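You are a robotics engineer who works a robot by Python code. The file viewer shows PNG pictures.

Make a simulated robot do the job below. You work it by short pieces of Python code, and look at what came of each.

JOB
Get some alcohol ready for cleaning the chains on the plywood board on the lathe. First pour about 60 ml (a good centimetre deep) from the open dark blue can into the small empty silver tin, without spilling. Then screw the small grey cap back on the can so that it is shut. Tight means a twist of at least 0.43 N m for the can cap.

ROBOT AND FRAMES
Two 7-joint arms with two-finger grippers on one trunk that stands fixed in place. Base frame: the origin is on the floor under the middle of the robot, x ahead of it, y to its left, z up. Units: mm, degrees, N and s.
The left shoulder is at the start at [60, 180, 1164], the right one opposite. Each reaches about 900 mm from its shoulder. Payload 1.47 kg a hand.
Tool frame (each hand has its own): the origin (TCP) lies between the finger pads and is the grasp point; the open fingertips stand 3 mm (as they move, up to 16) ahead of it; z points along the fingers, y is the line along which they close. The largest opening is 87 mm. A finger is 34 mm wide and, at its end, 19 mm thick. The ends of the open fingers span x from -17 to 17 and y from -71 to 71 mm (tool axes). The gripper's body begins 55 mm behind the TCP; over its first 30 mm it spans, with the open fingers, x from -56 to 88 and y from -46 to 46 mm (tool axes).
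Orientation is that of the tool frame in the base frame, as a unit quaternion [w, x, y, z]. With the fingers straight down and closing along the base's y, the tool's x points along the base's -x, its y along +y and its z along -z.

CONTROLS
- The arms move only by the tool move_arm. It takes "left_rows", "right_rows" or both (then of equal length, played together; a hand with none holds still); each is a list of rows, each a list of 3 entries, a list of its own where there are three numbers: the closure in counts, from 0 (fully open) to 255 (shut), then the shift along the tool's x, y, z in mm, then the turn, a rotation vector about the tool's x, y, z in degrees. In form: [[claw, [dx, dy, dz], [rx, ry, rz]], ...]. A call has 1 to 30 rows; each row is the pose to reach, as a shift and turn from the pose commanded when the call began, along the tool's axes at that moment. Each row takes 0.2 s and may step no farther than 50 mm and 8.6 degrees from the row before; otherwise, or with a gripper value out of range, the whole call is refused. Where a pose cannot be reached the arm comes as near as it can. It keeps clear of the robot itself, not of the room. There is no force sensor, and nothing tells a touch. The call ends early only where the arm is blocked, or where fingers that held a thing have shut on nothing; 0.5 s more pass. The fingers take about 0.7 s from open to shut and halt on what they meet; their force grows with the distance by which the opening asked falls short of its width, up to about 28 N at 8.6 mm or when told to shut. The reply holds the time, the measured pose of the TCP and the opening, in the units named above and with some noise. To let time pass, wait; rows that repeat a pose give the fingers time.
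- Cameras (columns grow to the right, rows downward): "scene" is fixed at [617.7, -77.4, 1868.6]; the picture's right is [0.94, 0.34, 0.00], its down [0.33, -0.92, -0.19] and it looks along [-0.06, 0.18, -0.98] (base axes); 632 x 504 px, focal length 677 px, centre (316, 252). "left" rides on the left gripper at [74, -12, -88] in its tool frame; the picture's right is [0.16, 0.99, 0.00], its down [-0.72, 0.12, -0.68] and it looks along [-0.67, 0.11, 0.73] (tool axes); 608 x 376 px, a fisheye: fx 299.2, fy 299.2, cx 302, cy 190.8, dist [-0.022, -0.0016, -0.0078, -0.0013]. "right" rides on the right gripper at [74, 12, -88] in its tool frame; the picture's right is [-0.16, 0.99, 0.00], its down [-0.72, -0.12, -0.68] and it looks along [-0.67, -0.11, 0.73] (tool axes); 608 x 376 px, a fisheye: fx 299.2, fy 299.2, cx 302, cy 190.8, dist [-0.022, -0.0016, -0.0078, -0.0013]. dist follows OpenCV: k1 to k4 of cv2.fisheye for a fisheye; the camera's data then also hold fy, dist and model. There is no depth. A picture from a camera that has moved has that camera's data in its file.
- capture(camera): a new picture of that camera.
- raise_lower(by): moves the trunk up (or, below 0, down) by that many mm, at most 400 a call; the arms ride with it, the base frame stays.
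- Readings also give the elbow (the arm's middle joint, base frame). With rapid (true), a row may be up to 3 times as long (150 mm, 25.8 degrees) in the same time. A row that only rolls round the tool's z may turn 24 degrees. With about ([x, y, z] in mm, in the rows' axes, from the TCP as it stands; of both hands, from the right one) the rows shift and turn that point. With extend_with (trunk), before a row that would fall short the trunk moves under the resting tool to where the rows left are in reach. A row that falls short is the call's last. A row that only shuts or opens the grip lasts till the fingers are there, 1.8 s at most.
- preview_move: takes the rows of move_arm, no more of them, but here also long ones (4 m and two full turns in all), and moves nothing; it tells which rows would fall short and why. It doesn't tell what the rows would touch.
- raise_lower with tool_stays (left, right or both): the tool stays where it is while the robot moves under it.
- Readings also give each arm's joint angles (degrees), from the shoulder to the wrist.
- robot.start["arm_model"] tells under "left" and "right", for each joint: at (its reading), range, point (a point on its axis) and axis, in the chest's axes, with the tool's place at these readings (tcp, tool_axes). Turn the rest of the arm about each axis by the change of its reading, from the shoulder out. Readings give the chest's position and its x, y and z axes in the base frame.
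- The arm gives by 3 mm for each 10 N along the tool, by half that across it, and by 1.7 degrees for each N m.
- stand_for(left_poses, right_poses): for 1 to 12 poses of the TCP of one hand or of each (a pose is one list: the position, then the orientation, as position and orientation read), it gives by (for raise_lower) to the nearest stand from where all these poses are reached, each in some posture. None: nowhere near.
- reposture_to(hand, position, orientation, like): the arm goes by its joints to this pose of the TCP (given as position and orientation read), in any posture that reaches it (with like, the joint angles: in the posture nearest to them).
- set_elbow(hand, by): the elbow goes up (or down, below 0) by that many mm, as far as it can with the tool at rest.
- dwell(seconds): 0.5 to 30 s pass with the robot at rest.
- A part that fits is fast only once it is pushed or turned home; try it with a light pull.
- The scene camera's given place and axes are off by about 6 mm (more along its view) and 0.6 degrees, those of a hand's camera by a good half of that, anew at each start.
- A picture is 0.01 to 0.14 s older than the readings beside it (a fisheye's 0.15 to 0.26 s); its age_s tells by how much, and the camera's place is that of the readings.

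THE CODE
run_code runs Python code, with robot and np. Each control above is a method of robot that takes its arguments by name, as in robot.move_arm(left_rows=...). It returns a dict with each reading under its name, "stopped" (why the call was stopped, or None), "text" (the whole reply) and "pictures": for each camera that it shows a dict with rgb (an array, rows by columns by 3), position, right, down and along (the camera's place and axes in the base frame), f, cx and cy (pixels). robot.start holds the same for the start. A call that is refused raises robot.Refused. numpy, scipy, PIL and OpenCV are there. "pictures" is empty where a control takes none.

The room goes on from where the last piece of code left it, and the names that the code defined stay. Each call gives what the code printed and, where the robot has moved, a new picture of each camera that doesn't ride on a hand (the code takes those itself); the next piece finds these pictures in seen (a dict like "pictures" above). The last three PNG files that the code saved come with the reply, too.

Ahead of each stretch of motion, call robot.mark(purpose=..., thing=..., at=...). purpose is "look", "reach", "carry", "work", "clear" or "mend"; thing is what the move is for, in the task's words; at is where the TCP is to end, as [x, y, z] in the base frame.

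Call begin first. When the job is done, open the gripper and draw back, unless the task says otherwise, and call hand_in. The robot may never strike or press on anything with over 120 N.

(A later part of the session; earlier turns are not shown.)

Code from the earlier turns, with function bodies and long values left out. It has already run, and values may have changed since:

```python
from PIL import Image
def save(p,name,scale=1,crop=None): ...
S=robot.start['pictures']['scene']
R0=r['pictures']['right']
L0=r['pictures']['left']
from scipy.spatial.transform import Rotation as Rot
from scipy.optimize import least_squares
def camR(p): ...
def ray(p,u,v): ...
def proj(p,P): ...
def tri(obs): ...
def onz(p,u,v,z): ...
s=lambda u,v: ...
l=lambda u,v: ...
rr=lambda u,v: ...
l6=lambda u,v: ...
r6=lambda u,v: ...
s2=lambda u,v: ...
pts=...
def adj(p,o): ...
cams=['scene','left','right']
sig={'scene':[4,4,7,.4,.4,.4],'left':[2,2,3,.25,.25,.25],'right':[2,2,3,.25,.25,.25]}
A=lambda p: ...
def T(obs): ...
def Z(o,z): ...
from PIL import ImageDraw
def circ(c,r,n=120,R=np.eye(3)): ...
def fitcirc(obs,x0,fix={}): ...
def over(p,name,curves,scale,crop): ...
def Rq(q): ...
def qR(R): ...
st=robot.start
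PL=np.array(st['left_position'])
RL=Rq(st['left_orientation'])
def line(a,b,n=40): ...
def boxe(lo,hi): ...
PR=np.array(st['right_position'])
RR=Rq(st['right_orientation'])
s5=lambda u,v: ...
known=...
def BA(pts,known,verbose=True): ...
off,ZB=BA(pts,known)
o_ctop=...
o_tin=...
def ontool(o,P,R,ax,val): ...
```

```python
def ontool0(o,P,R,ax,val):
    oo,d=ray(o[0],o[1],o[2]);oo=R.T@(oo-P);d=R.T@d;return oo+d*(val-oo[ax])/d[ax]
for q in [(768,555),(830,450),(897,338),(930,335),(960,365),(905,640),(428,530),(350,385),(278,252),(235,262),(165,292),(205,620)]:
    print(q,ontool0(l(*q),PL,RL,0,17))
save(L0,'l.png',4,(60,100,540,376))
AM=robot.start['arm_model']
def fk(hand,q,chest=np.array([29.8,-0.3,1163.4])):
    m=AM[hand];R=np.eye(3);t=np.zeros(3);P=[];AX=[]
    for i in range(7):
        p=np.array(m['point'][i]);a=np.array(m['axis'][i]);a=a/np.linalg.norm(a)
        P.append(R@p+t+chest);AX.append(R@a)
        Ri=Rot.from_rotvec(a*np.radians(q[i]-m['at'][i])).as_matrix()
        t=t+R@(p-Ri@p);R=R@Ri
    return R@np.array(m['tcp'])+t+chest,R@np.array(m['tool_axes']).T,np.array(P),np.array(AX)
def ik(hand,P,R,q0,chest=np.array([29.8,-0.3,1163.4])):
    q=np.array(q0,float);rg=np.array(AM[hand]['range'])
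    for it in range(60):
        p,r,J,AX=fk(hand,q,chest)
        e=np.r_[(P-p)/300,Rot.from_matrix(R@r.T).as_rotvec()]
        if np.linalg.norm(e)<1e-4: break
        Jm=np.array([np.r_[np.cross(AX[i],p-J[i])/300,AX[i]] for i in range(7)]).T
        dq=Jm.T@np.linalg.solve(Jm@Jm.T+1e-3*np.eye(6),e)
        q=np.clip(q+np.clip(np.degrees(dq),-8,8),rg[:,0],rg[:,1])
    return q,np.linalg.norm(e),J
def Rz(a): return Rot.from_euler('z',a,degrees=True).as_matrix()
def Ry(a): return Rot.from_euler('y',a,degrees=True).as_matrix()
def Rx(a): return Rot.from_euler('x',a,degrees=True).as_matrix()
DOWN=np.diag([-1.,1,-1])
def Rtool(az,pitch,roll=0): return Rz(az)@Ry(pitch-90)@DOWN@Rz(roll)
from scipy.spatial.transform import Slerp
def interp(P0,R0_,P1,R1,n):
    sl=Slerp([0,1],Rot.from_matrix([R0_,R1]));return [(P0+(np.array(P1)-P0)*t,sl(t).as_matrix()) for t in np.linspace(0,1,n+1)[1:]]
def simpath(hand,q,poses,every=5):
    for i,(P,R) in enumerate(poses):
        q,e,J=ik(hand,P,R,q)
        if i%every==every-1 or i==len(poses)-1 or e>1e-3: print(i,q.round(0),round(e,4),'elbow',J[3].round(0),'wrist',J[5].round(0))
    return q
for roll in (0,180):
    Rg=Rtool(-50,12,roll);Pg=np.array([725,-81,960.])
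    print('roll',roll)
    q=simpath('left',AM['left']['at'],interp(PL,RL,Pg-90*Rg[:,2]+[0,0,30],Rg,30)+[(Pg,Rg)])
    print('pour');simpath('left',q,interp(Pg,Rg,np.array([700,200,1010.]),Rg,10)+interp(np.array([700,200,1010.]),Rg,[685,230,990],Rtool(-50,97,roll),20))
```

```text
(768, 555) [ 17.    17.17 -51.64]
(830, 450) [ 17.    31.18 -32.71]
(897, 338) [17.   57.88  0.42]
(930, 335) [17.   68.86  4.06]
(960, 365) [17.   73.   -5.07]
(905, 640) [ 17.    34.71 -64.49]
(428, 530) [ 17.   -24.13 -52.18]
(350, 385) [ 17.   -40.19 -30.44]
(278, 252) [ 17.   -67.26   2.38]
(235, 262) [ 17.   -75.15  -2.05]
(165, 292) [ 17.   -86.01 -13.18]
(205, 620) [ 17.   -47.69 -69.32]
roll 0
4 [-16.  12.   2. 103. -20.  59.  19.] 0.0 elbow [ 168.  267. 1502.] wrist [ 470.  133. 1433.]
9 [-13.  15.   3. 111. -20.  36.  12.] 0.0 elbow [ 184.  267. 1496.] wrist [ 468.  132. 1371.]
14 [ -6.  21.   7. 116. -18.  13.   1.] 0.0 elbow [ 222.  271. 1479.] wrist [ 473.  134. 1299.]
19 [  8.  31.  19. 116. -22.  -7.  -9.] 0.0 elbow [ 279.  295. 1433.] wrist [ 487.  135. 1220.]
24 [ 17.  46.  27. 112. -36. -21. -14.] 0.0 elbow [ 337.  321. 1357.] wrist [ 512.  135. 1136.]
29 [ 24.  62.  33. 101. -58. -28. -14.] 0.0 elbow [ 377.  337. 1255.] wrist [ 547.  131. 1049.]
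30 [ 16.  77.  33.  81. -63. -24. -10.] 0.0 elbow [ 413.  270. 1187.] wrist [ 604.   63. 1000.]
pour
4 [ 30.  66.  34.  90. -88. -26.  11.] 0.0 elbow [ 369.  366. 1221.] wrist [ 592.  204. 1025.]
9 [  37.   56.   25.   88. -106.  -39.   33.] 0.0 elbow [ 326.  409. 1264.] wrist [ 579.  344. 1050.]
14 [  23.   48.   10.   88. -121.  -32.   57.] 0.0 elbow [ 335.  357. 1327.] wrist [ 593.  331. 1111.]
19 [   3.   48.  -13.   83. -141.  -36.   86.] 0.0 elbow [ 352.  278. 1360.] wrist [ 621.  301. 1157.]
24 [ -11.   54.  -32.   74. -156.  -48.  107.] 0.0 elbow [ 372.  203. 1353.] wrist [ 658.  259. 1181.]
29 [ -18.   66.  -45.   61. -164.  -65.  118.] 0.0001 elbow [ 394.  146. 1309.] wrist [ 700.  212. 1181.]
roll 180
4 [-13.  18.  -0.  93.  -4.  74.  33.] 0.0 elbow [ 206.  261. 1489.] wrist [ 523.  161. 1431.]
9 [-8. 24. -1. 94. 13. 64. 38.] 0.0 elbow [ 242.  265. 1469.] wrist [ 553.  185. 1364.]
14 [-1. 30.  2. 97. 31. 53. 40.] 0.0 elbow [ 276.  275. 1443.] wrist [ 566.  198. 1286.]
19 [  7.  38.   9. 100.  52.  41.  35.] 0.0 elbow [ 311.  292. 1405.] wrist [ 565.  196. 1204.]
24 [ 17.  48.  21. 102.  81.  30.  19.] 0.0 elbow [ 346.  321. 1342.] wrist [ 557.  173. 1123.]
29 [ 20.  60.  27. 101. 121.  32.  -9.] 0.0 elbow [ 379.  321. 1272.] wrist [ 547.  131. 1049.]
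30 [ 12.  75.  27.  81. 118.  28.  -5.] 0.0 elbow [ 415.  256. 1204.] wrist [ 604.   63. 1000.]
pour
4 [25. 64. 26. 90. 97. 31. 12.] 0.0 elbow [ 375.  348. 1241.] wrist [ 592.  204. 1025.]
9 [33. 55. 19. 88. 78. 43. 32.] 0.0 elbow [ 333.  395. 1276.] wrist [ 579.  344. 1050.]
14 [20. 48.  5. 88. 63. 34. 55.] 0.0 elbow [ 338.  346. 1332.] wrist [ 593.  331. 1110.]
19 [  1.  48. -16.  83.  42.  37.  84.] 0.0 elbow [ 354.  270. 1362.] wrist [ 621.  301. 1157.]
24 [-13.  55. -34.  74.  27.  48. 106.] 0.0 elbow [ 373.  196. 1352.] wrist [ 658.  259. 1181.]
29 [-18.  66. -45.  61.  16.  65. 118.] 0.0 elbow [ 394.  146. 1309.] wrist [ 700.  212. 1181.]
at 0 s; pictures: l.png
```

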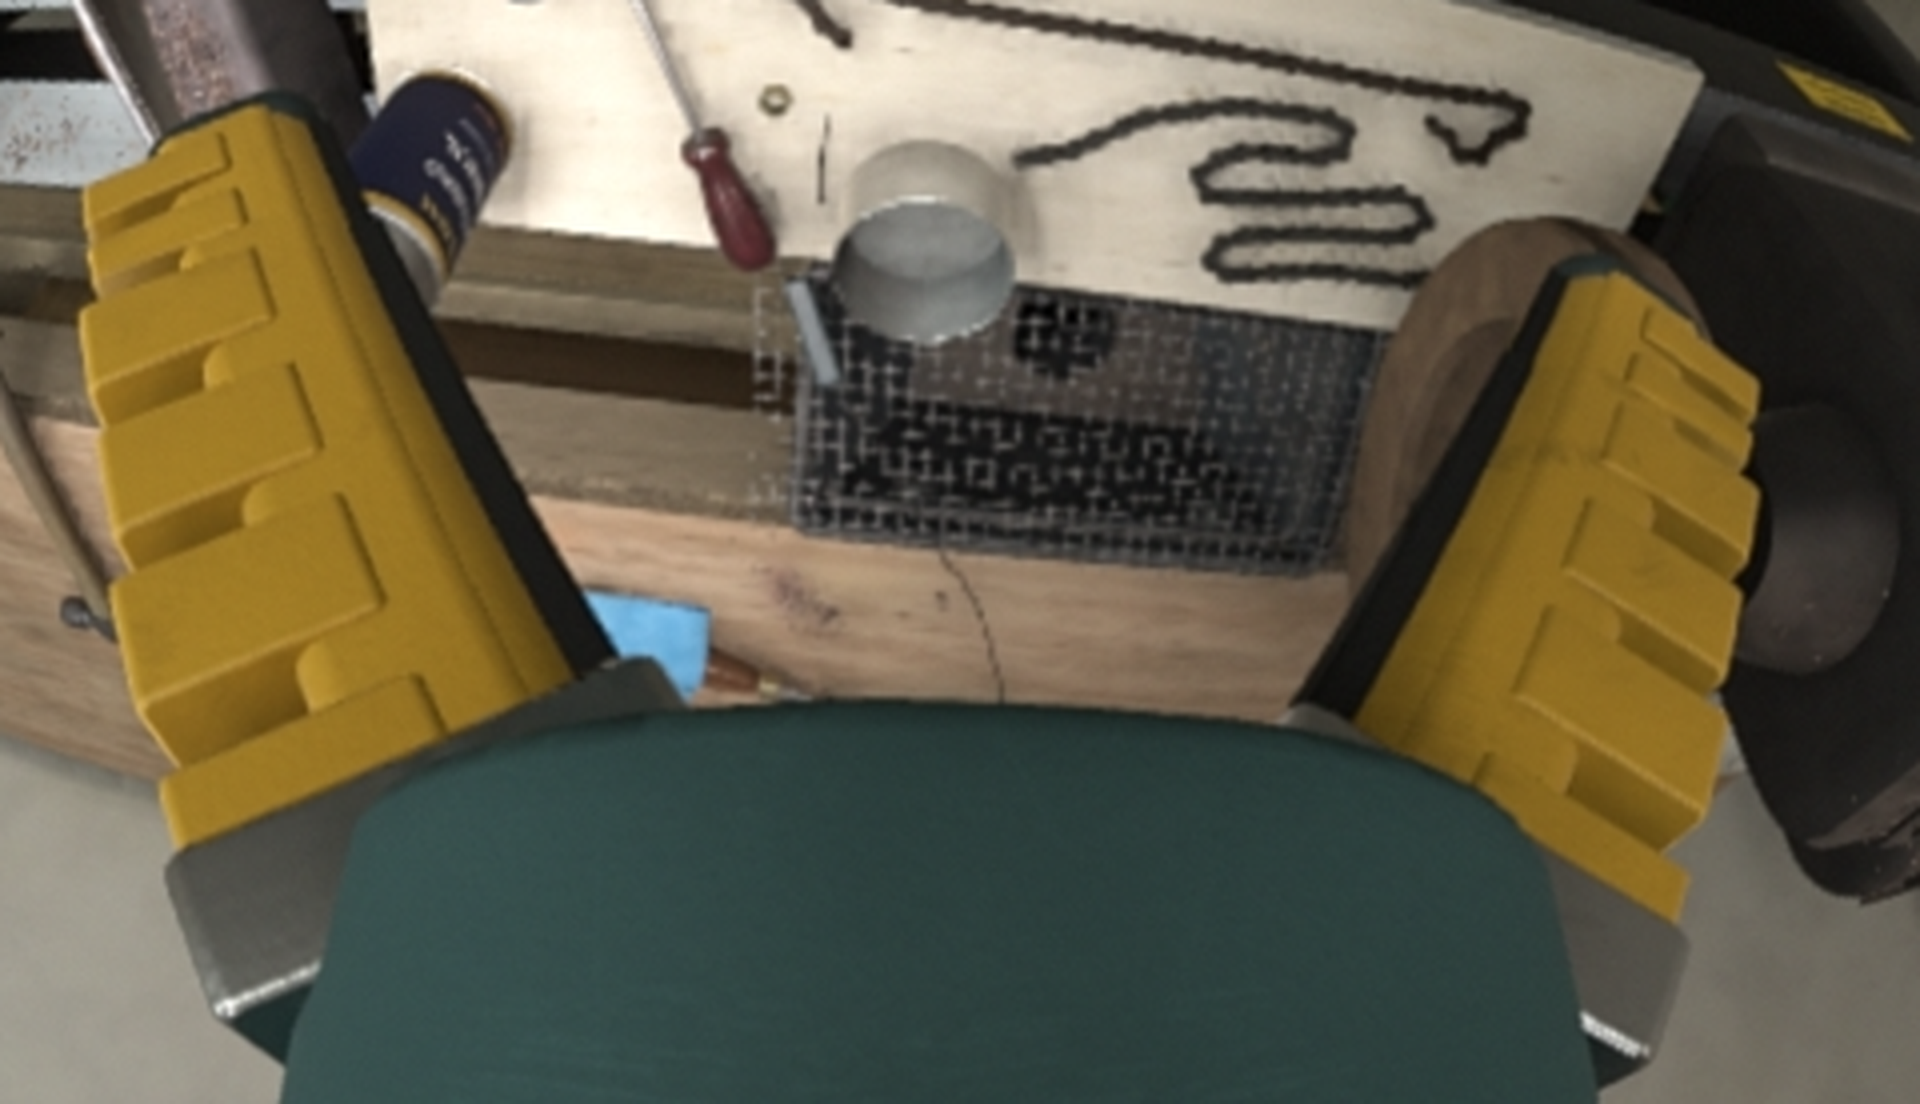

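```python
cmd={'left':[PL.copy(),RL.copy(),0],'right':[PR.copy(),RR.copy(),0]}
last=robot.start
def rows_for(hand,poses):
    P0,R0_,c0=cmd[hand];out=[]
    for ps in poses:
        c=ps[2] if len(ps)>2 else c0
        out.append([int(round(c)),[round(float(v),3) for v in R0_.T@(np.array(ps[0])-P0)],[round(float(v),3) for v in np.degrees(Rot.from_matrix(R0_.T@ps[1]).as_rotvec())]])
    return out
def report(r,hands=('left','right')):
    print('t',r['time_s'],'stopped',r['stopped'],'chest',r['chest position'])
    for h in hands:
        P=np.array(r[h+'_position']);R=Rq(r[h+'_orientation'])
        print(h,P,'dP',P-cmd[h][0],'dR',np.degrees(Rot.from_matrix(R@cmd[h][1].T).as_rotvec()),'w',r[h+'_grip_width'],'q',r[h+'_joint angles'],'elb',r[h+'_elbow'])
def go(left=None,right=None,preview=False,**kw):
    global last
    a={}
    if left: a['left_rows']=rows_for('left',left)
    if right: a['right_rows']=rows_for('right',right)
    if preview:
        r=robot.preview_move(**a);print(r['text']);return r
    r=robot.move_arm(**a,**kw);last=r
    for h,ps in (('left',left),('right',right)):
        if ps: cmd[h]=[np.array(ps[-1][0],float),ps[-1][1].copy(),ps[-1][2] if len(ps[-1])>2 else cmd[h][2]]
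    if r['stopped']: print(r['text'])
    report(r,[h for h,ps in (('left',left),('right',right)) if ps]);return r
def ease(n,a=0.25):
    t=(np.arange(n)+.5)/n;v=np.minimum(1,np.minimum(t,1-t)/a);c=np.cumsum(v);return c/c[-1]
def bez(ctrl,t):
    c=[np.array(p,float) for p in ctrl]
    while len(c)>1: c=[a+(b-a)*t for a,b in zip(c,c[1:])]
    return c[0]
def path(hand,ctrl,R1,n,claw=None,start=None,a=0.25,rot=(0,1)):
    P0,R0_,c0=start or cmd[hand];sl=Slerp([0,1],Rot.from_matrix([R0_,R1]))
    return [(bez([P0]+list(ctrl),t),sl(float(np.clip((t-rot[0])/(rot[1]-rot[0]),0,1))).as_matrix(),c0 if claw is None else claw) for t in ease(n,a)]
def steps(hand,ps):
    pr=cmd[hand];m=[0,0]
    for p in ps:
        m=[max(m[0],np.linalg.norm(p[0]-pr[0])),max(m[1],np.degrees(Rot.from_matrix(pr[1].T@p[1]).magnitude()))];pr=p
    return np.round(m,1)
def handpts(hand,tipy=75):
    sg=-1 if hand=='left' else 1
    Rc=np.array([[-.16*sg,.99,0],[-.72,-.12*sg,-.68],[-.67,-.11*sg,.73]]).T
    P=[boxe([-16,-16,-36],[16,16,2])@Rc.T+[74,12*sg,-88],boxe([-56,-16,-97],[-36,16,-60])]
    for z in (-55,-80,-110): P.append(circ([0,0,z],38,24))
    for z in (-150,-192,-235): P.append(circ([0,0,z],55,24))
    for x in (-17,17):
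        for y in (-1,1): P+= [line([x,46*y,-58],[x,tipy*y,-3],8),line([x,tipy*y,-3],[x,(tipy-19)*y,3 if tipy>65 else 15],4)]
    return np.vstack(P)
from scipy.spatial import cKDTree
ra,rb=np.array([381,-196,1095.]),np.array([664,-94.5,1095.]);rm=(ra+rb)/2+[8,-22,-85]
rest=np.vstack([line(p,np.array([*p[:2],1065])+(rm-[*(ra+rb)[:2]/2,1065])*(1-abs(2*t-1)),12) for t,p in zip(np.linspace(0,1,80),line(ra,rb,80))]+[circ([rm[0],rm[1]-12,z],28,20) for z in range(900,1020,10)])
OB={'rest':rest,'tin':np.vstack([circ([746.6,160,z],42,60) for z in range(897,950,7)]),
    'disc':np.vstack([circ([700,378,1100],r_,60,Rx(90)) for r_ in range(10,130,12)]),
    'can':np.vstack([circ([725,-81,z],35.4,50) for z in range(897,1015,8)]+[circ([725,-81,z],13,20) for z in range(1015,1050,8)])}
def clear(hand,ps,tipy=75,obs=None):
    H=handpts(hand,tipy);W=np.vstack([p[0]+H@p[1].T for p in ps])
    print({k:round(float(cKDTree(v).query(W)[0].min())) for k,v in OB.items() if obs is None or k in obs},'lowest',W[:,2].min().round())
AZ=-32
RG=Rtool(AZ,0,180);D=RG[:,2];print(RG)
CAN=np.array([725,-81,0.])
pre=CAN-112*D+[0,0,1022]
p1=path('left',[[570,110,1150],pre],RG,25,a=0.2)
print(pre,steps('left',p1));clear('left',p1)
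simpath('left',last['left_joint angles'],[p[:2] for p in p1])
go(left=p1+[(CAN-6*D+[0,0,985],RG,0)],preview=True)
```

```text
[[ 0.   -0.53  0.85]
 [-0.   -0.85 -0.53]
 [ 1.    0.   -0.  ]]
[ 630.02  -21.65 1022.  ] [18.6  7.9]
{'rest': 46, 'tin': 115, 'disc': 112, 'can': 87} lowest 966.0
4 [-13.  15.  -0.  95.  -6.  74.  28.] 0.0 elbow [ 187.  269. 1495.] wrist [ 507.  175. 1444.]
9 [ -1.  21.  -0. 101.  26.  56.  29.] 0.0 elbow [ 227.  287. 1470.] wrist [ 530.  229. 1332.]
14 [ 14.  32.  13. 112.  71.  38.   9.] 0.0 elbow [ 277.  323. 1420.] wrist [ 512.  225. 1198.]
19 [ 20.  51.  24. 117. 133.  47. -30.] 0.0 elbow [ 351.  334. 1322.] wrist [ 479.  145. 1073.]
24 [ 17.  63.  27. 115. 150.  62. -35.] 0.0 elbow [ 389.  304. 1263.] wrist [ 467.   80. 1022.]
every row is in reach
at 0 s; pictures: scene
```

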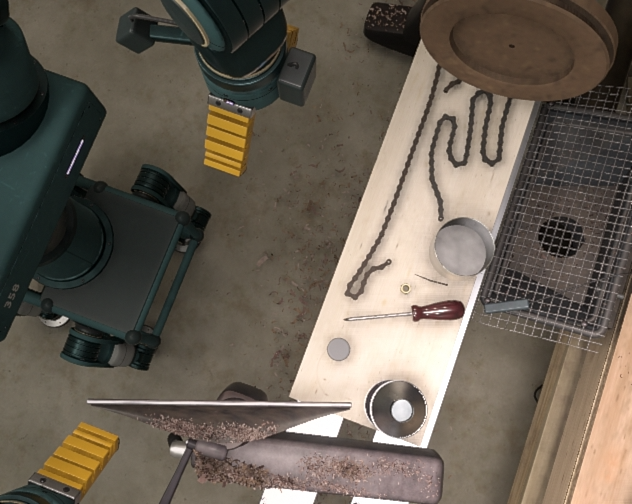

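```python
AZ=-38
RG=Rtool(AZ,0,180);D=RG[:,2]
pre=CAN-108*D+[0,0,1022]
p1=path('left',[[575,115,1150],pre],RG,24,a=0.2)
print(pre,steps('left',p1));clear('left',p1)
robot.mark(purpose='reach',thing='dark blue can',at=[float(v) for v in pre])
r=go(left=p1)
def cap(c):
    r=robot.capture(camera=c);p=r['pictures'][c];p['cam']=c
    for h in ('left','right'): p[h+'P']=np.array(last[h+'_position']);p[h+'R']=Rq(last[h+'_orientation'])
    return p
L1=cap('left');S1=cap('scene');R1=cap('right');save(L1,'l.png',2);save(R1,'r.png',2)
```

```text
[ 639.89  -14.51 1022.  ] [19.3  8. ]
{'rest': 55, 'tin': 106, 'disc': 96, 'can': 84} lowest 966.0
t 5.2 stopped None chest [29.8, -0.3, 1163.4]
left [ 639.1  -15.  1022.4] dP [-0.79 -0.49  0.4 ] dR [-0.2   0.16 -0.05] w 86.8 q [16.8, 61.2, 23.6, 111.5, 141.1, 57.3, -26.2] elb [385.9, 304.5, 1271.5]
at 5 s; pictures: scene, l.png, r.png
```

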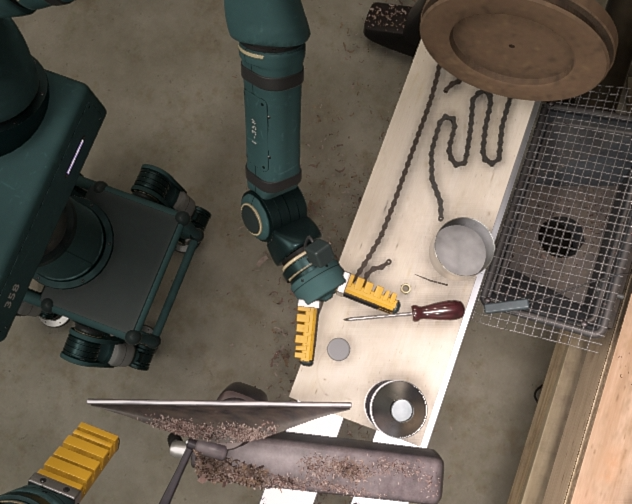

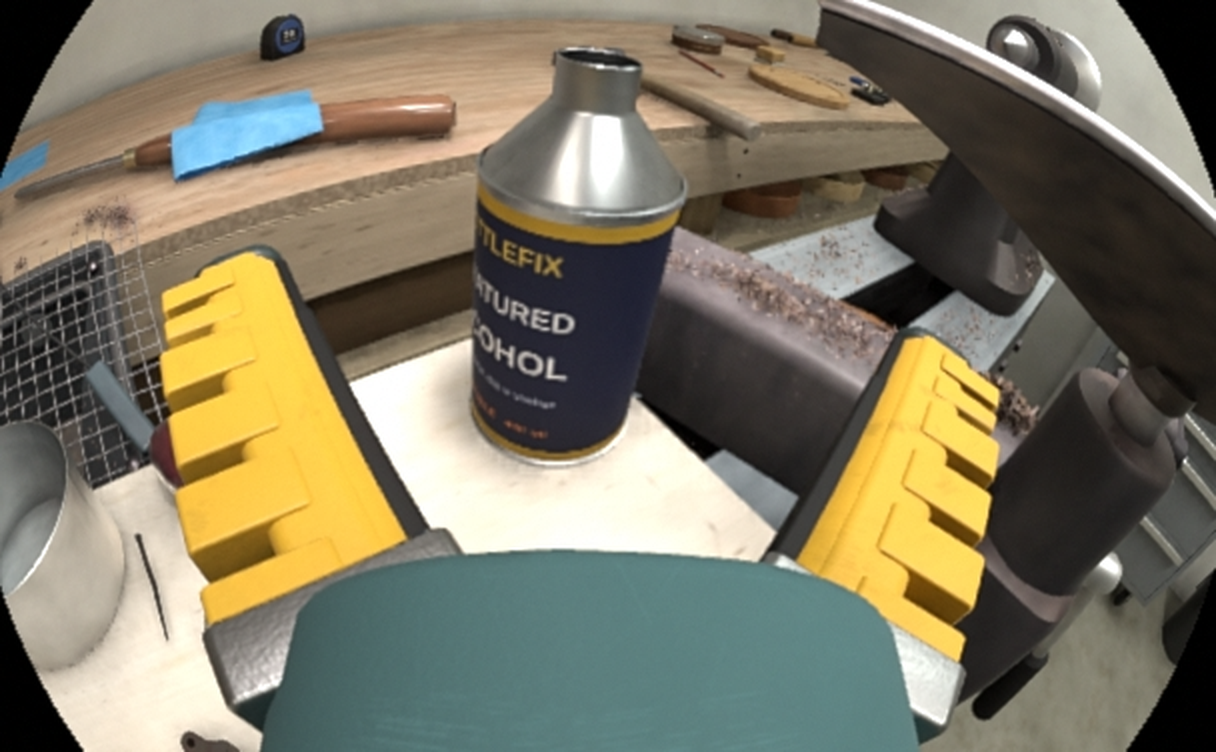

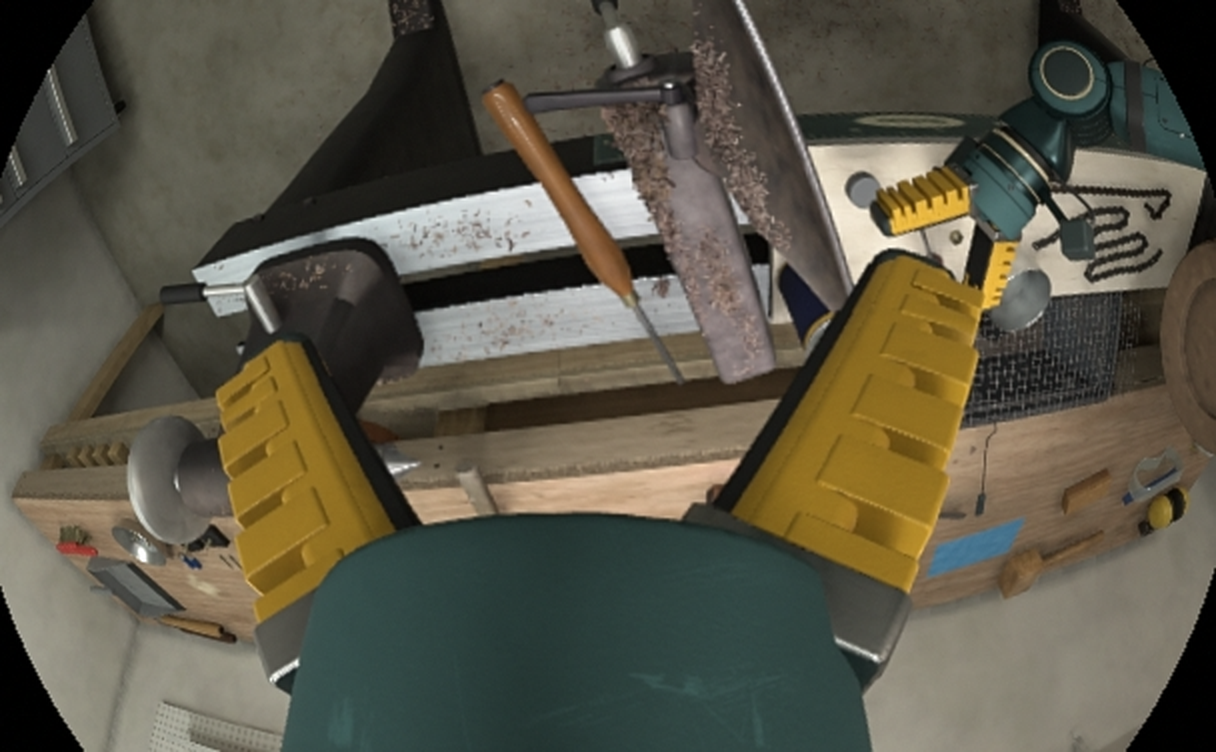

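```python
save(L1,'l.png',5,(200,0,440,250));save(L1,'l2.png',6,(0,170,140,376));save(S1,'s.png',6,(270,200,510,450))
print(L1['position'],cmd['left'][0]+RG@[74,-12,-88], L0['position'],PL+RL@[74,-12,-88])
```

```text
[ 576.9   48.  1096.2] [ 577.94   49.13 1096.  ] [ 400.4  123.3 1382. ] [ 403.   124.4 1381.5]
at 5 s; pictures: l.png, l2.png, s.png
```

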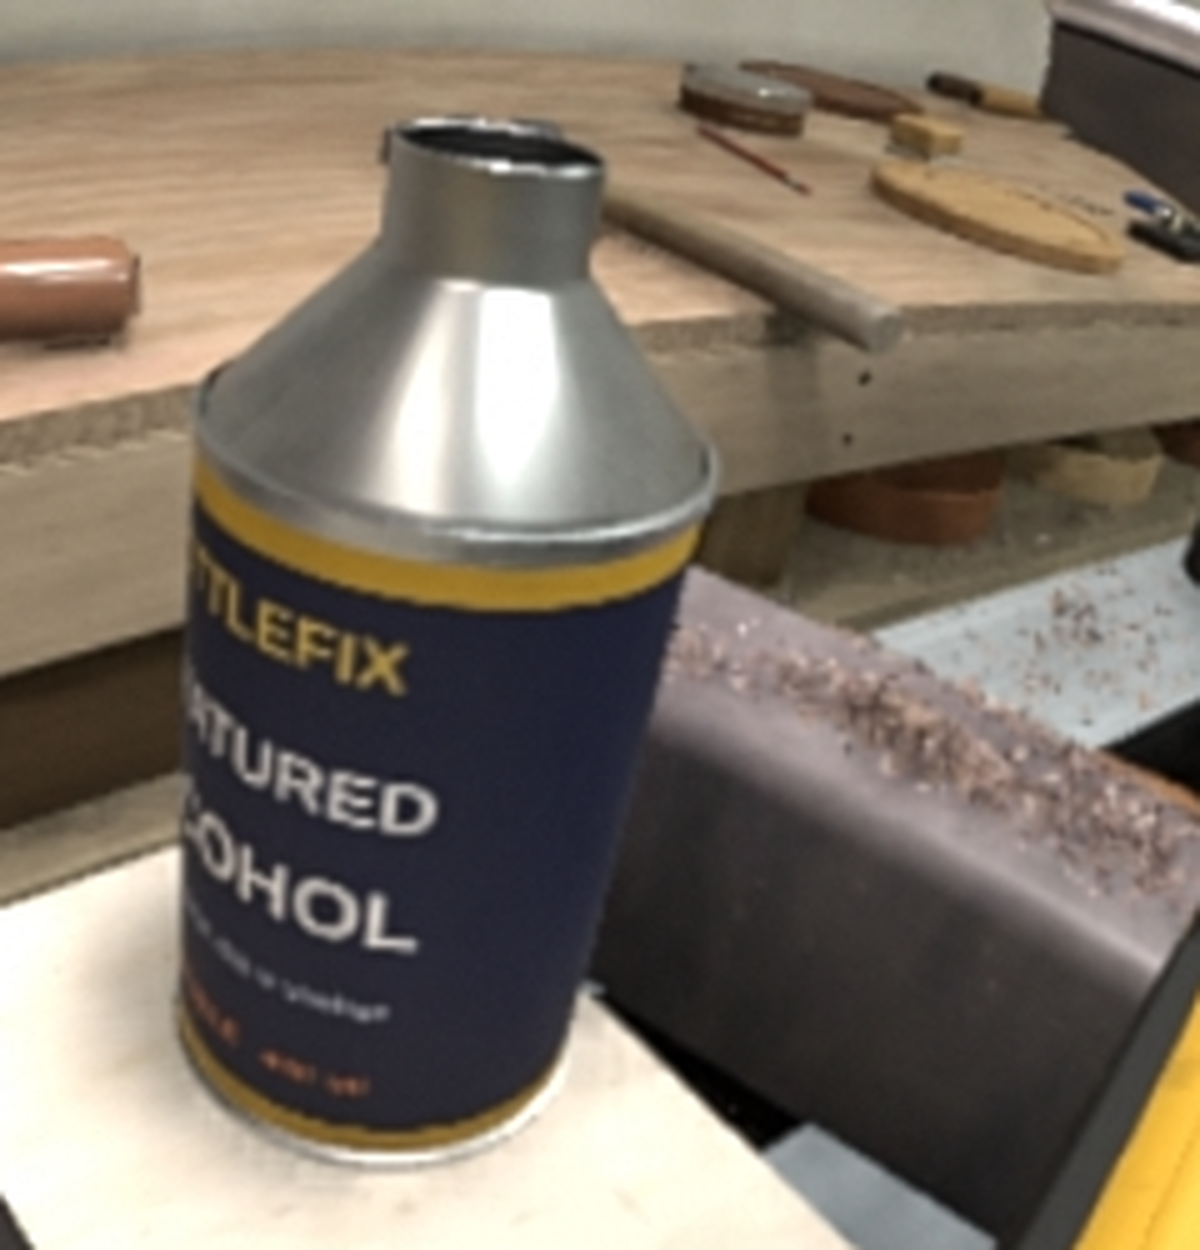

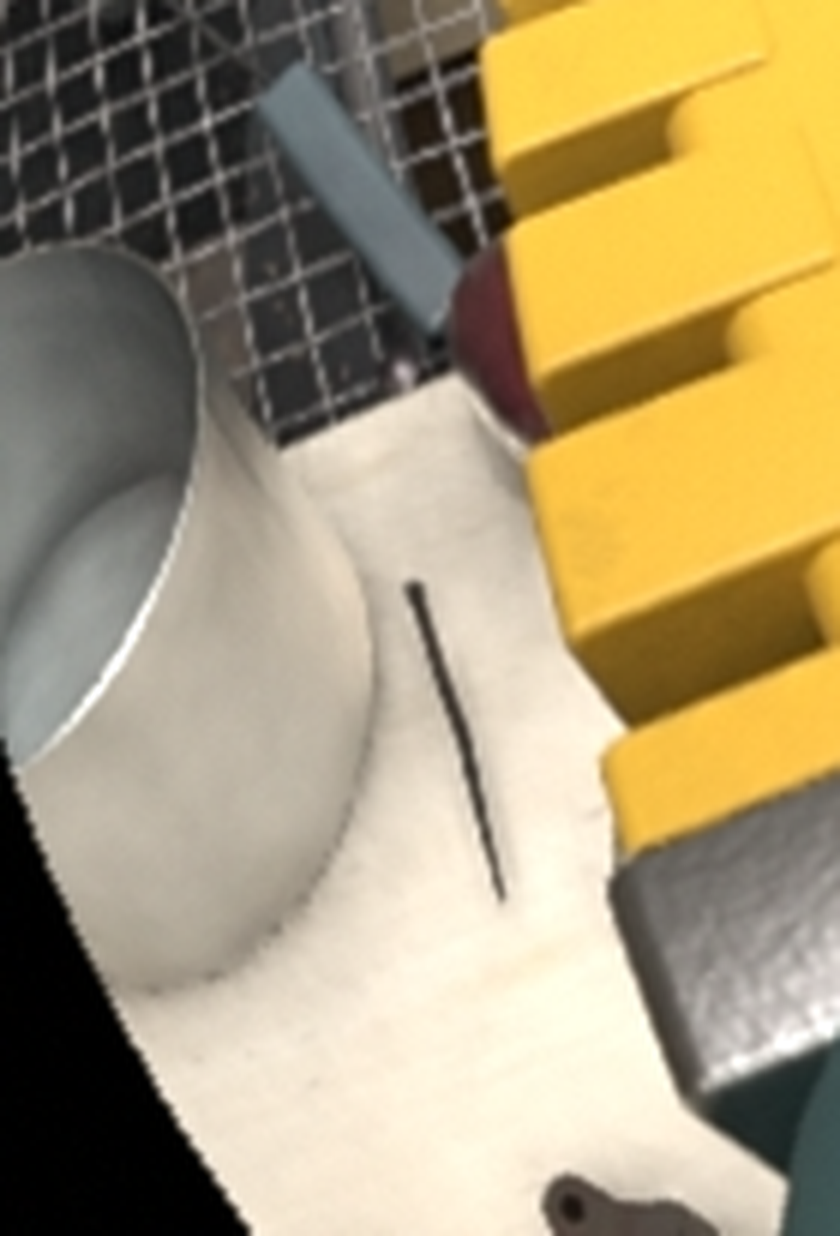

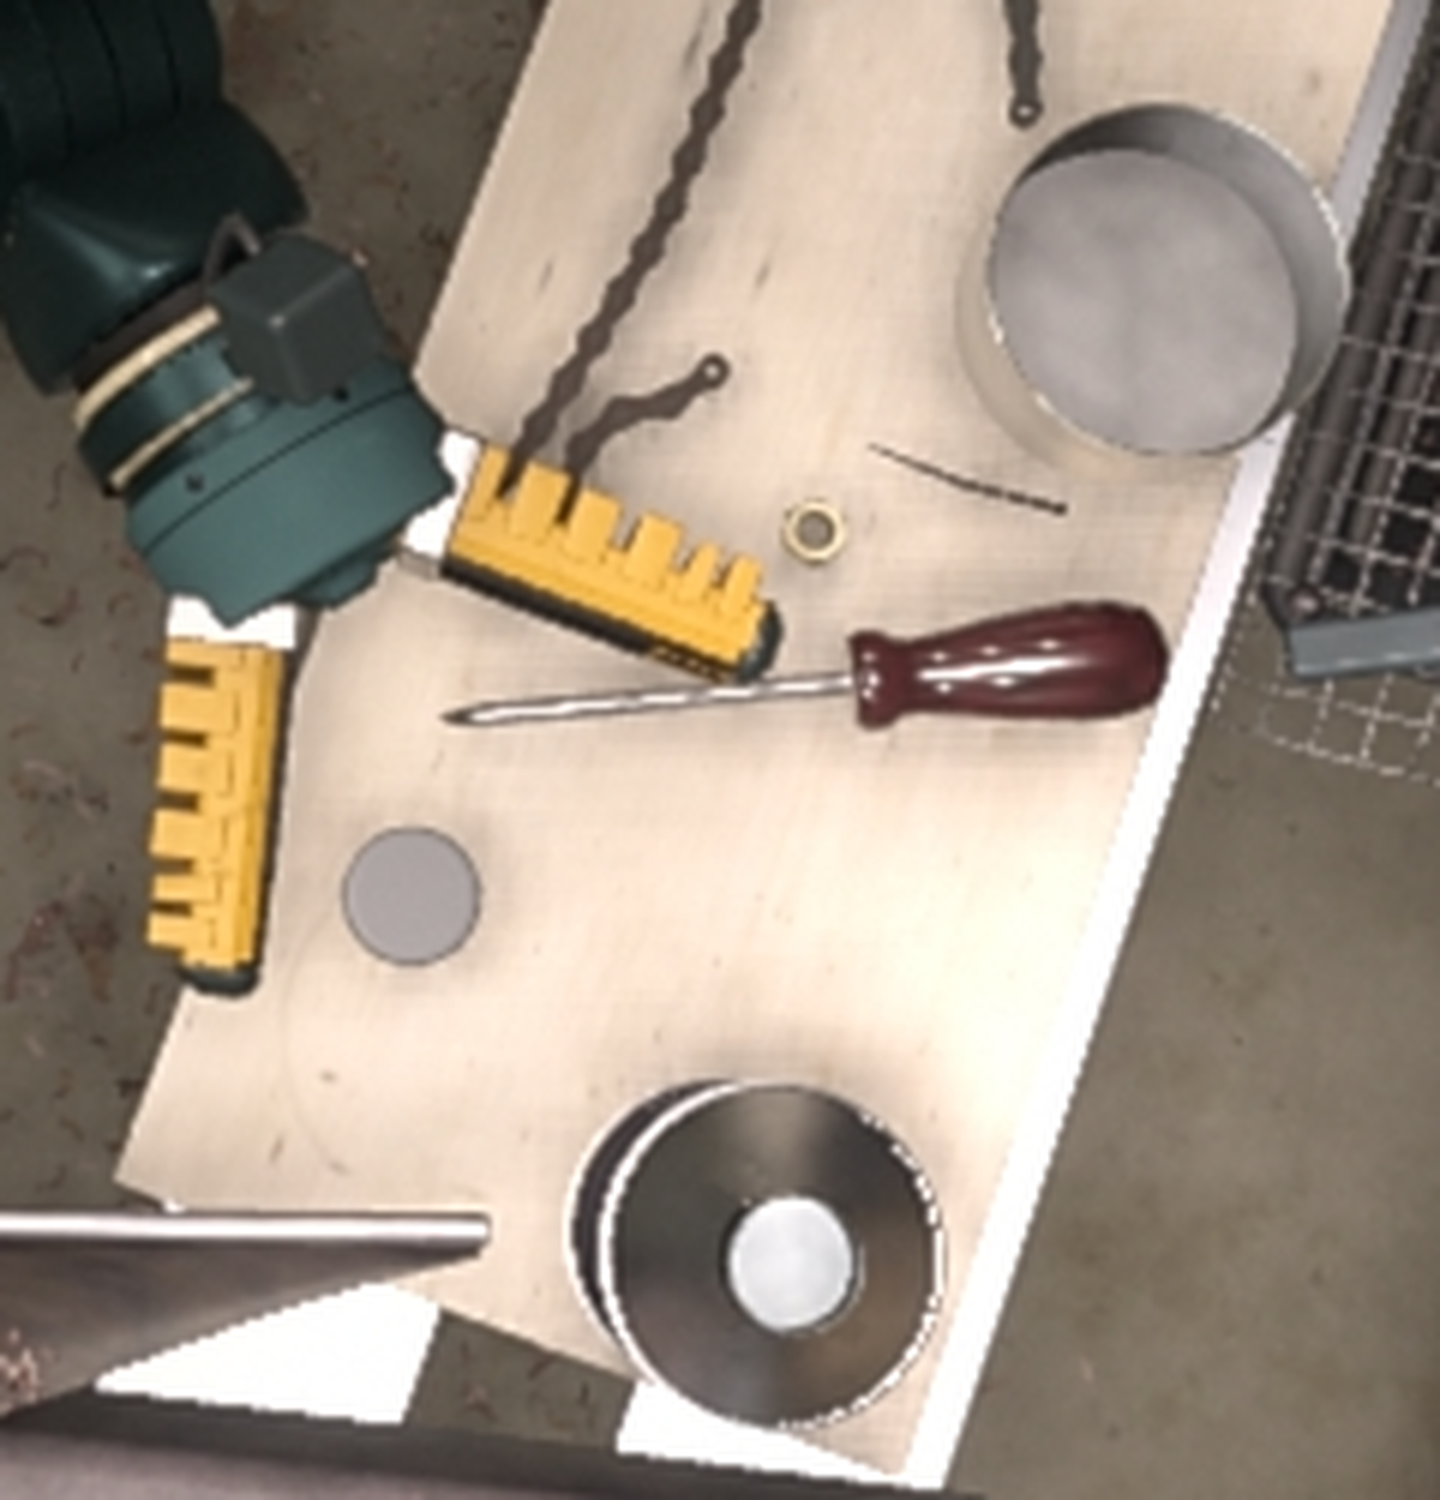

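```python
la=lambda u,v:(L1,200+u/5,v/5)
lb=lambda u,v:(L1,u/6,170+v/6)
s6=lambda u,v:(S1,270+u/6,200+v/6)
def cdist(p,C,uv):
    q=proj(p,C);uv=np.atleast_2d(uv);m=(q[1:]+q[:-1])/2
    i=np.argmin(((m[None]-uv[:,None])**2).sum(2),1);a=q[i];t=q[i+1]-a;t/=np.linalg.norm(t,axis=1)[:,None]+1e-12
    return t[:,0]*(uv-a)[:,1]-t[:,1]*(uv-a)[:,0]
def solve(par,fun,show=True,loss='soft_l1'):
    ks=list(par);sz=[np.size(par[k]) for k in ks];ix=np.r_[0,np.cumsum(sz)]
    un=lambda x:{k:(x[ix[i]:ix[i+1]] if sz[i]>1 else x[ix[i]]) for i,k in enumerate(ks)}
    so=least_squares(lambda x:np.concatenate([np.atleast_1d(v).ravel() for v in fun(un(x))]),np.concatenate([np.atleast_1d(par[k]).astype(float) for k in ks]),loss=loss,f_scale=1.5)
    sd=un(np.sqrt(np.diag(np.linalg.pinv(so.jac.T@so.jac))));X=un(so.x)
    if show:
        print('cost',round(so.cost,1),'n',len(so.fun))
        for k in ks:
            if not k.startswith('_'): print(k,np.round(X[k],2),'+-',np.round(sd[k],1))
    return X
pts['w1'][0].append(lb(503,902));pts['w2'][0].append(lb(414,590));pts['ch1'][0].append(lb(572,1207))
CIR={ 'canrim':(lambda X:(np.r_[X['can'],X['zrim']],X['rrim']),[s6(600,1255),s6(945,1255),s6(772,1083),s6(775,1428),la(197,415),la(720,478),la(450,538),la(300,500),la(600,535)]),
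 'canbot':(lambda X:(np.r_[X['can'],X['zb']+1],X['rrim']),[s6(565,1235),s6(600,1135),la(390,1168),la(280,1142),la(520,1125),la(205,1085),l6(300,338),l6(370,360)]),
 'lip':(lambda X:(np.r_[X['can'],X['zlip']],X['rlip']),[la(390,135),la(607,166),la(490,169),la(500,119),s6(864,1265),s6(797,1334)]),
 'neckb':(lambda X:(np.r_[X['can'],X['zneck']],X['rlip']),[la(450,282),la(530,290)]),
 'label':(lambda X:(np.r_[X['can'],X['zlab']],X['rcan']),[la(450,607),la(300,570),la(600,603),la(197,503),la(690,560)]),
 'tinrim':(lambda X:(np.r_[X['tin'],X['ztin']],X['rtin']),o_tin+[lb(80,243),lb(170,295),lb(200,420),lb(140,625),lb(30,762)]),
 'tinbot':(lambda X:(np.r_[X['tin'],X['zb']],X['rtinb']),[l6(1035,452),l6(950,480),l6(1125,490),lb(375,660),lb(345,830),lb(260,945),lb(150,992)]),
 'tinfl':(lambda X:(np.r_[X['tin'],X['zfl']],X['rfl']),[s6(1298,315),s6(1128,149),s6(1245,198),lb(170,475),lb(80,520),lb(15,615)]),
 'cap':(lambda X:(X['cap'],X['rcap']),[s6(342,896),s6(482,896),s6(412,827),s6(412,966),l6(376,192),l6(428,243),r6(555,325),r6(604,272)]),
}
FING=[(s5(520,822),PL,RL,[1,-1]),(s5(697,882),PL,RL,[-1,-1]),(s2(163,845),PR,RR,[1,1]),(s2(236,872),PR,RR,[-1,1]),
      (s6(148,943),S1['leftP'],S1['leftR'],[1,1]),(s6(760,565),S1['leftP'],S1['leftR'],[1,-1]),
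      (l(163,292),PL,RL,[1,-1]),(l(1000,392),PL,RL,[1,1]),(rr(217,390),PR,RR,[1,-1]),(rr(983,290),PR,RR,[1,1])]
del pts['tin']
par={c:np.zeros(6) for c in cams}
par.update(zb=897,can=[725,-81],zrim=1012,rrim=35.4,zlip=1050,rlip=14,zneck=1035,zlab=1002,rcan=35,tin=[746,160],ztin=946,rtin=42,rtinb=42,zfl=900,rfl=40,cap=[630,-33,910],rcap=16,fing=[17,76,-8])
for n in pts:
    if n!='cap': par['_'+n]=tri(pts[n][0])[0]
def fun(X):
    res=[X[c]/sig[c] for c in cams];cache={}
    def a(p):
        if id(p) not in cache: cache[id(p)]=adj(p,X[p['cam']])
        return cache[id(p)]
    for n,(obs,h) in pts.items():
        P=X['cap'] if n=='cap' else X['_'+n]
        for p,u,v in obs: res.append((proj(a(p),P)[0]-[u,v])/(1.2 if n.startswith('loop') else .6))
        if h is not None: res.append((P[2]-X['zb']-h)/1.5)
    for n,(g,obs) in CIR.items():
        c,r_=g(X);C=circ(c,r_,180)
        for p in {id(o[0]):o[0] for o in obs}.values():
            res.append(cdist(a(p),C,[o[1:] for o in obs if o[0] is p])/.5)
    for (p,u,v),P,R,sg in FING: res.append((proj(a(p),P+R@(X['fing']*np.r_[sg,1]))[0]-[u,v])/1.5)
    res.append((X['fing'][0]-17)/1)
    return res
X=solve(par,fun);off={c:X[c] for c in cams}
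print('rest tip',T([s6(488,1222),la(1050,3)]))
```

```text
cost 52.6 n 196
scene [ 2.47 -2.47 -6.28 -0.51 -0.45 -0.37] +- [2.2 2.2 2.5 0.2 0.2 0.2]
left [ 1.64 -0.29  9.35 -0.14  0.1   0.73] +- [0.8 0.9 1.3 0.1 0.1 0.1]
right [ 2.53  2.75 -2.07 -0.31  0.25  0.19] +- [0.7 1.1 1.4 0.2 0.1 0.2]
zb 898.95 +- 1.3
can [724.4  -78.95] +- [1.1 0.7]
zrim 1013.12 +- 0.9
rrim 35.04 +- 0.3
zlip 1052.01 +- 0.9
rlip 13.81 +- 0.4
zneck 1036.61 +- 0.9
zlab 1003.96 +- 1.0
rcan 35.27 +- 0.5
tin [746.34 161.81] +- [1.4 0.8]
ztin 947.55 +- 1.3
rtin 41.73 +- 0.3
rtinb 42.72 +- 0.7
zfl 900.13 +- 1.6
rfl 41.47 +- 0.7
cap [630.6  -30.68 909.33] +- [1.1 0.8 1.6]
rcap 16.43 +- 0.3
fing [ 16.99  74.89 -13.59] +- [0.5 0.6 1.2]
rest tip (array([ 662.85,  -91.63, 1087.24]), [0.1, 0.1])
at 5 s; pictures: none, as the robot has not moved
```

```python
FALL=FING
FING=FALL[:6]
X=solve(par,fun);off={c:X[c] for c in cams}
print('rest tip',T([s6(488,1222),la(1050,3)]))
```

```text
cost 45.8 n 188
scene [ 2.98 -0.25 -8.05 -0.22 -0.53 -0.34] +- [2.4 2.2 2.7 0.2 0.2 0.2]
left [ 1.1  -0.83  5.28 -0.28  0.35  0.78] +- [1.2 1.3 2.2 0.2 0.2 0.2]
right [ 3.25  0.99 -0.96 -0.37  0.52  0.3 ] +- [2.4 1.9 2.6 0.2 0.3 0.2]
zb 901.23 +- 2.1
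can [722.58 -77.44] +- [1.6 0.9]
zrim 1015.7 +- 1.8
rrim 35.13 +- 0.3
zlip 1054.71 +- 1.8
rlip 13.99 +- 0.4
zneck 1039.28 +- 1.8
zlab 1006.52 +- 1.9
rcan 35.36 +- 0.5
tin [744.61 163.3 ] +- [2.  0.9]
ztin 950.34 +- 2.0
rtin 41.67 +- 0.3
rtinb 42.33 +- 0.7
zfl 902.59 +- 2.2
rfl 41.6 +- 0.8
cap [628.77 -28.94 912.32] +- [1.6 0.9 2.5]
rcap 16.4 +- 0.3
fing [ 16.53  74.73 -16.25] +- [0.6 0.8 2. ]
rest tip (array([ 661.52,  -90.53, 1090.1 ]), [0.2, 0.2])
at 5 s; pictures: none, as the robot has not moved
```

```python
off={c:(X[c]+np.array(o))/2 for c,o in zip(cams,([2.47,-2.47,-6.28,-.51,-.45,-.37],[1.64,-.29,9.35,-.14,.1,.73],[2.53,2.75,-2.07,-.31,.25,.19]))}
ZB=900.;CAN=np.array([723.5,-78.2,0]);TIN=np.array([745.5,162.5,0]);ZT=949.
bias=np.array([-.8,-.5,.4])
G=CAN-3*D+[0,0,ZB+85]-bias
p=path('left',[pre+25*D+[0,0,-37],G],RG,9)
print(G,steps('left',p));clear('left',p)
robot.mark(purpose='reach',thing='dark blue can',at=[float(v) for v in G])
p+=[(G,RG,40),(G,RG,255)]
r=go(left=p)
L2=cap('left');S2=cap('scene');R2=cap('right');save(L2,'l.png',2);save(S2,'s.png',6,(290,290,470,470))
```

```text
[721.94 -75.85 984.6 ] [19.8  0. ]
{'rest': 43, 'tin': 101, 'disc': 231, 'can': 19} lowest 929.0
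t 8.9 stopped None chest [29.8, -0.3, 1163.4]
left [721.1 -76.2 985.6] dP [-0.84 -0.35  1.  ] dR [-0.28  0.18 -0.13] w 65.5 q [9.3, 74.3, 23.7, 87.7, 139.8, 48.7, -21.4] elb [417.0, 241.8, 1212.6]
at 9 s; pictures: scene, l.png, s.png
```

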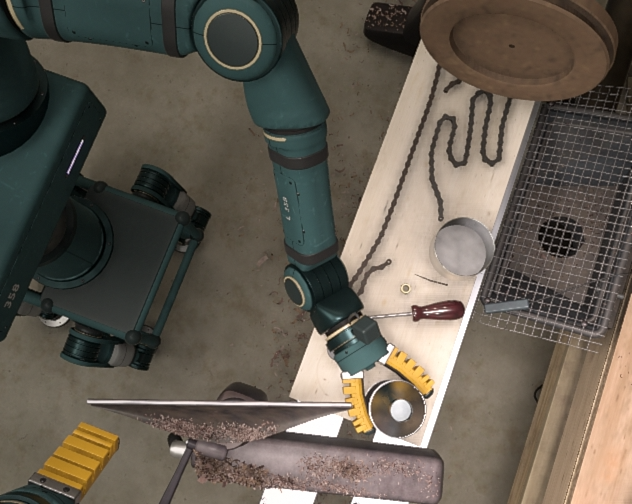

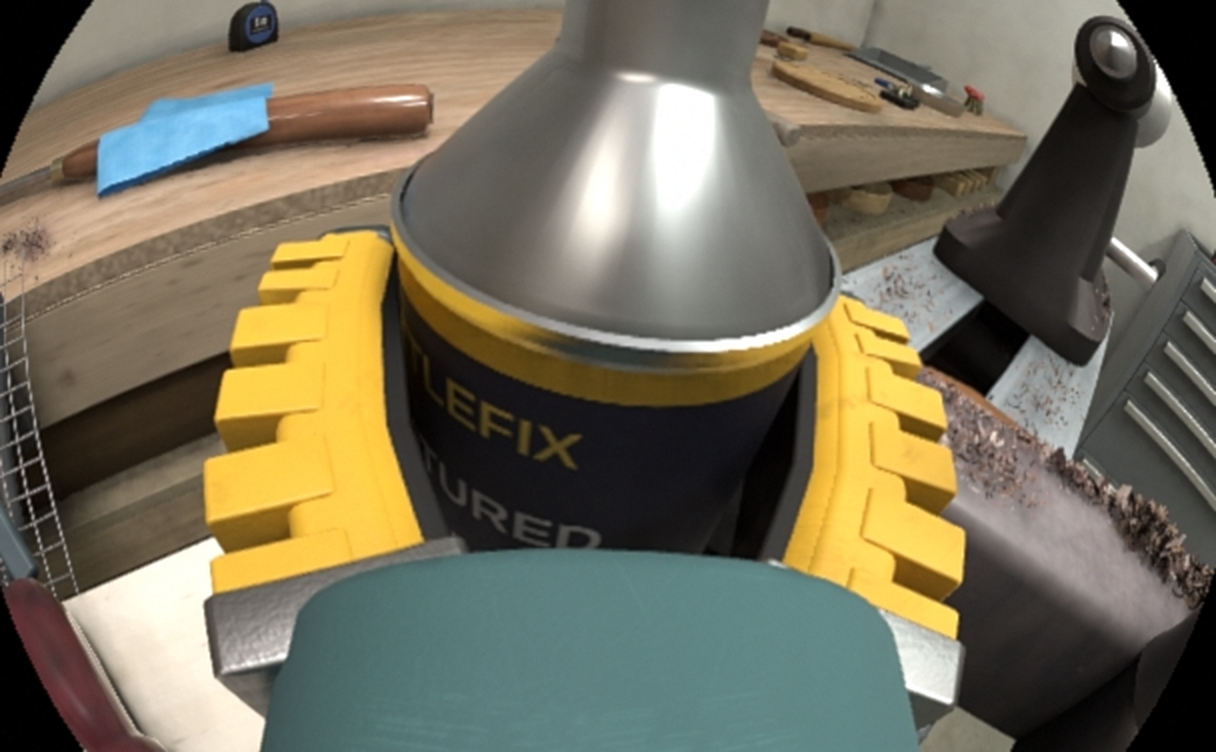

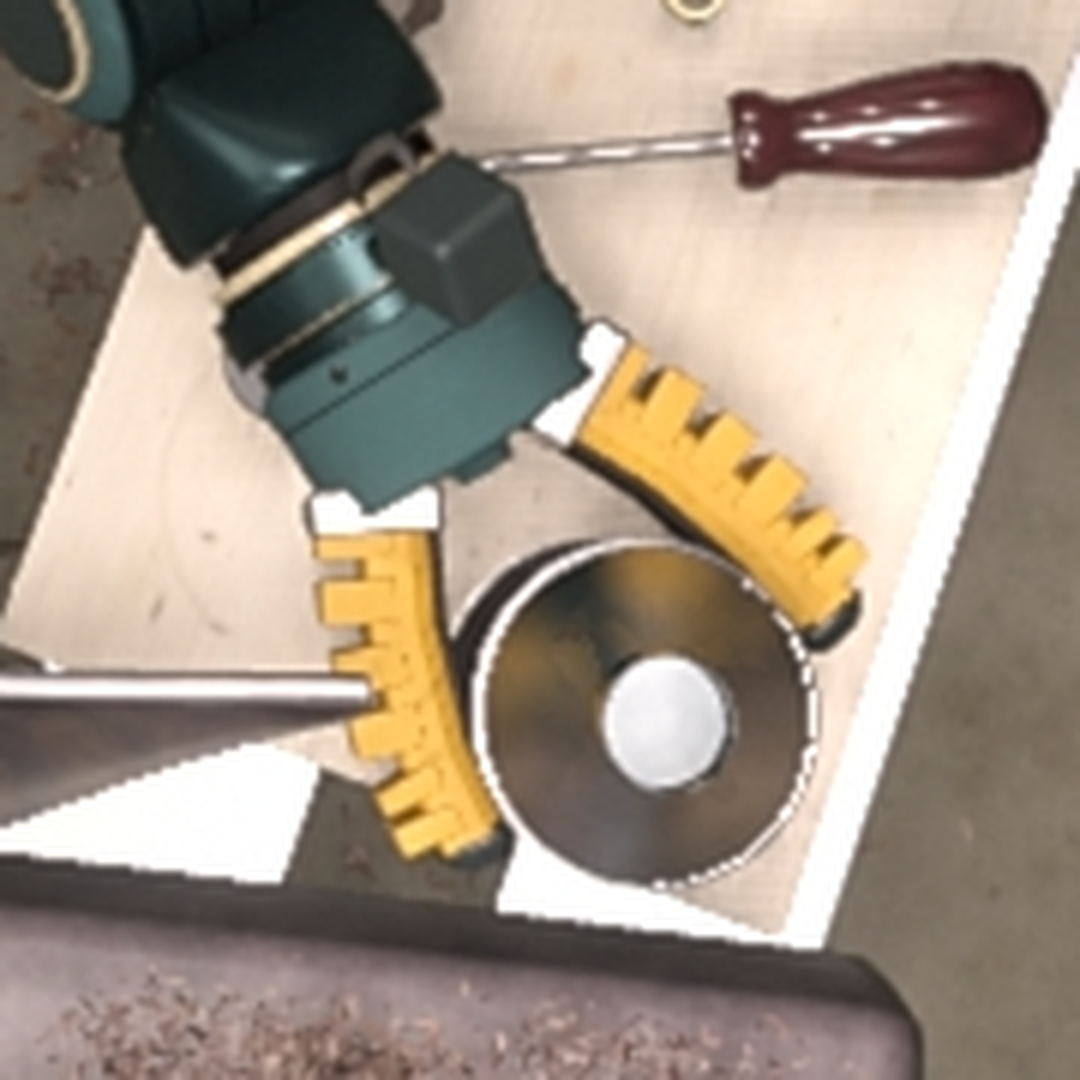

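```python
ZL=153.4
zs=np.arange(1.25,ZL,.5);rin=np.interp(zs,[0,114,138,ZL],[34.2,34.2,13,13])
def Vkeep(th):
    t=np.radians(th);a=13-(ZL-zs)/np.tan(t)   # liquid where forward coordinate > a
    c=np.clip(a/rin,-1,1);return float((rin**2*(np.arccos(c)-c*np.sqrt(1-c*c))).sum()*.5/1000)
print([(t,round(Vkeep(t))) for t in range(30,105,5)])
def toolcam(p,h):
    q=A(p);P,R=p[h+'P'],p[h+'R'];o=dict(q);o['position']=R.T@(q['position']-P)
    for k in('right','down','along'):o[k]=R.T@q[k]
    return o
tc=toolcam(L2,'left');print(tc['position'])
rim=[(391,210),(403,170),(450,283),(560,330),(680,348),(780,335),(841,280),(832,245)]
Y=solve(dict(c=[29,0,3]),lambda Y:[cdist(tc,circ(Y['c'],35.1,360,Ry(90)),np.array(rim)/2)])
save(R2,'r.png',4,(340,50,608,250))
```

```text
[(30, 464), (35, 463), (40, 461), (45, 456), (50, 448), (55, 437), (60, 422), (65, 401), (70, 369), (75, 317), (80, 251), (85, 183), (90, 118), (95, 61), (100, 22)]
[ 69.01  -8.25 -82.1 ]
cost 1.9 n 8
c [29.7   1.61  2.05] +- [0.3 0.2 0.4]
at 9 s; pictures: r.png
```

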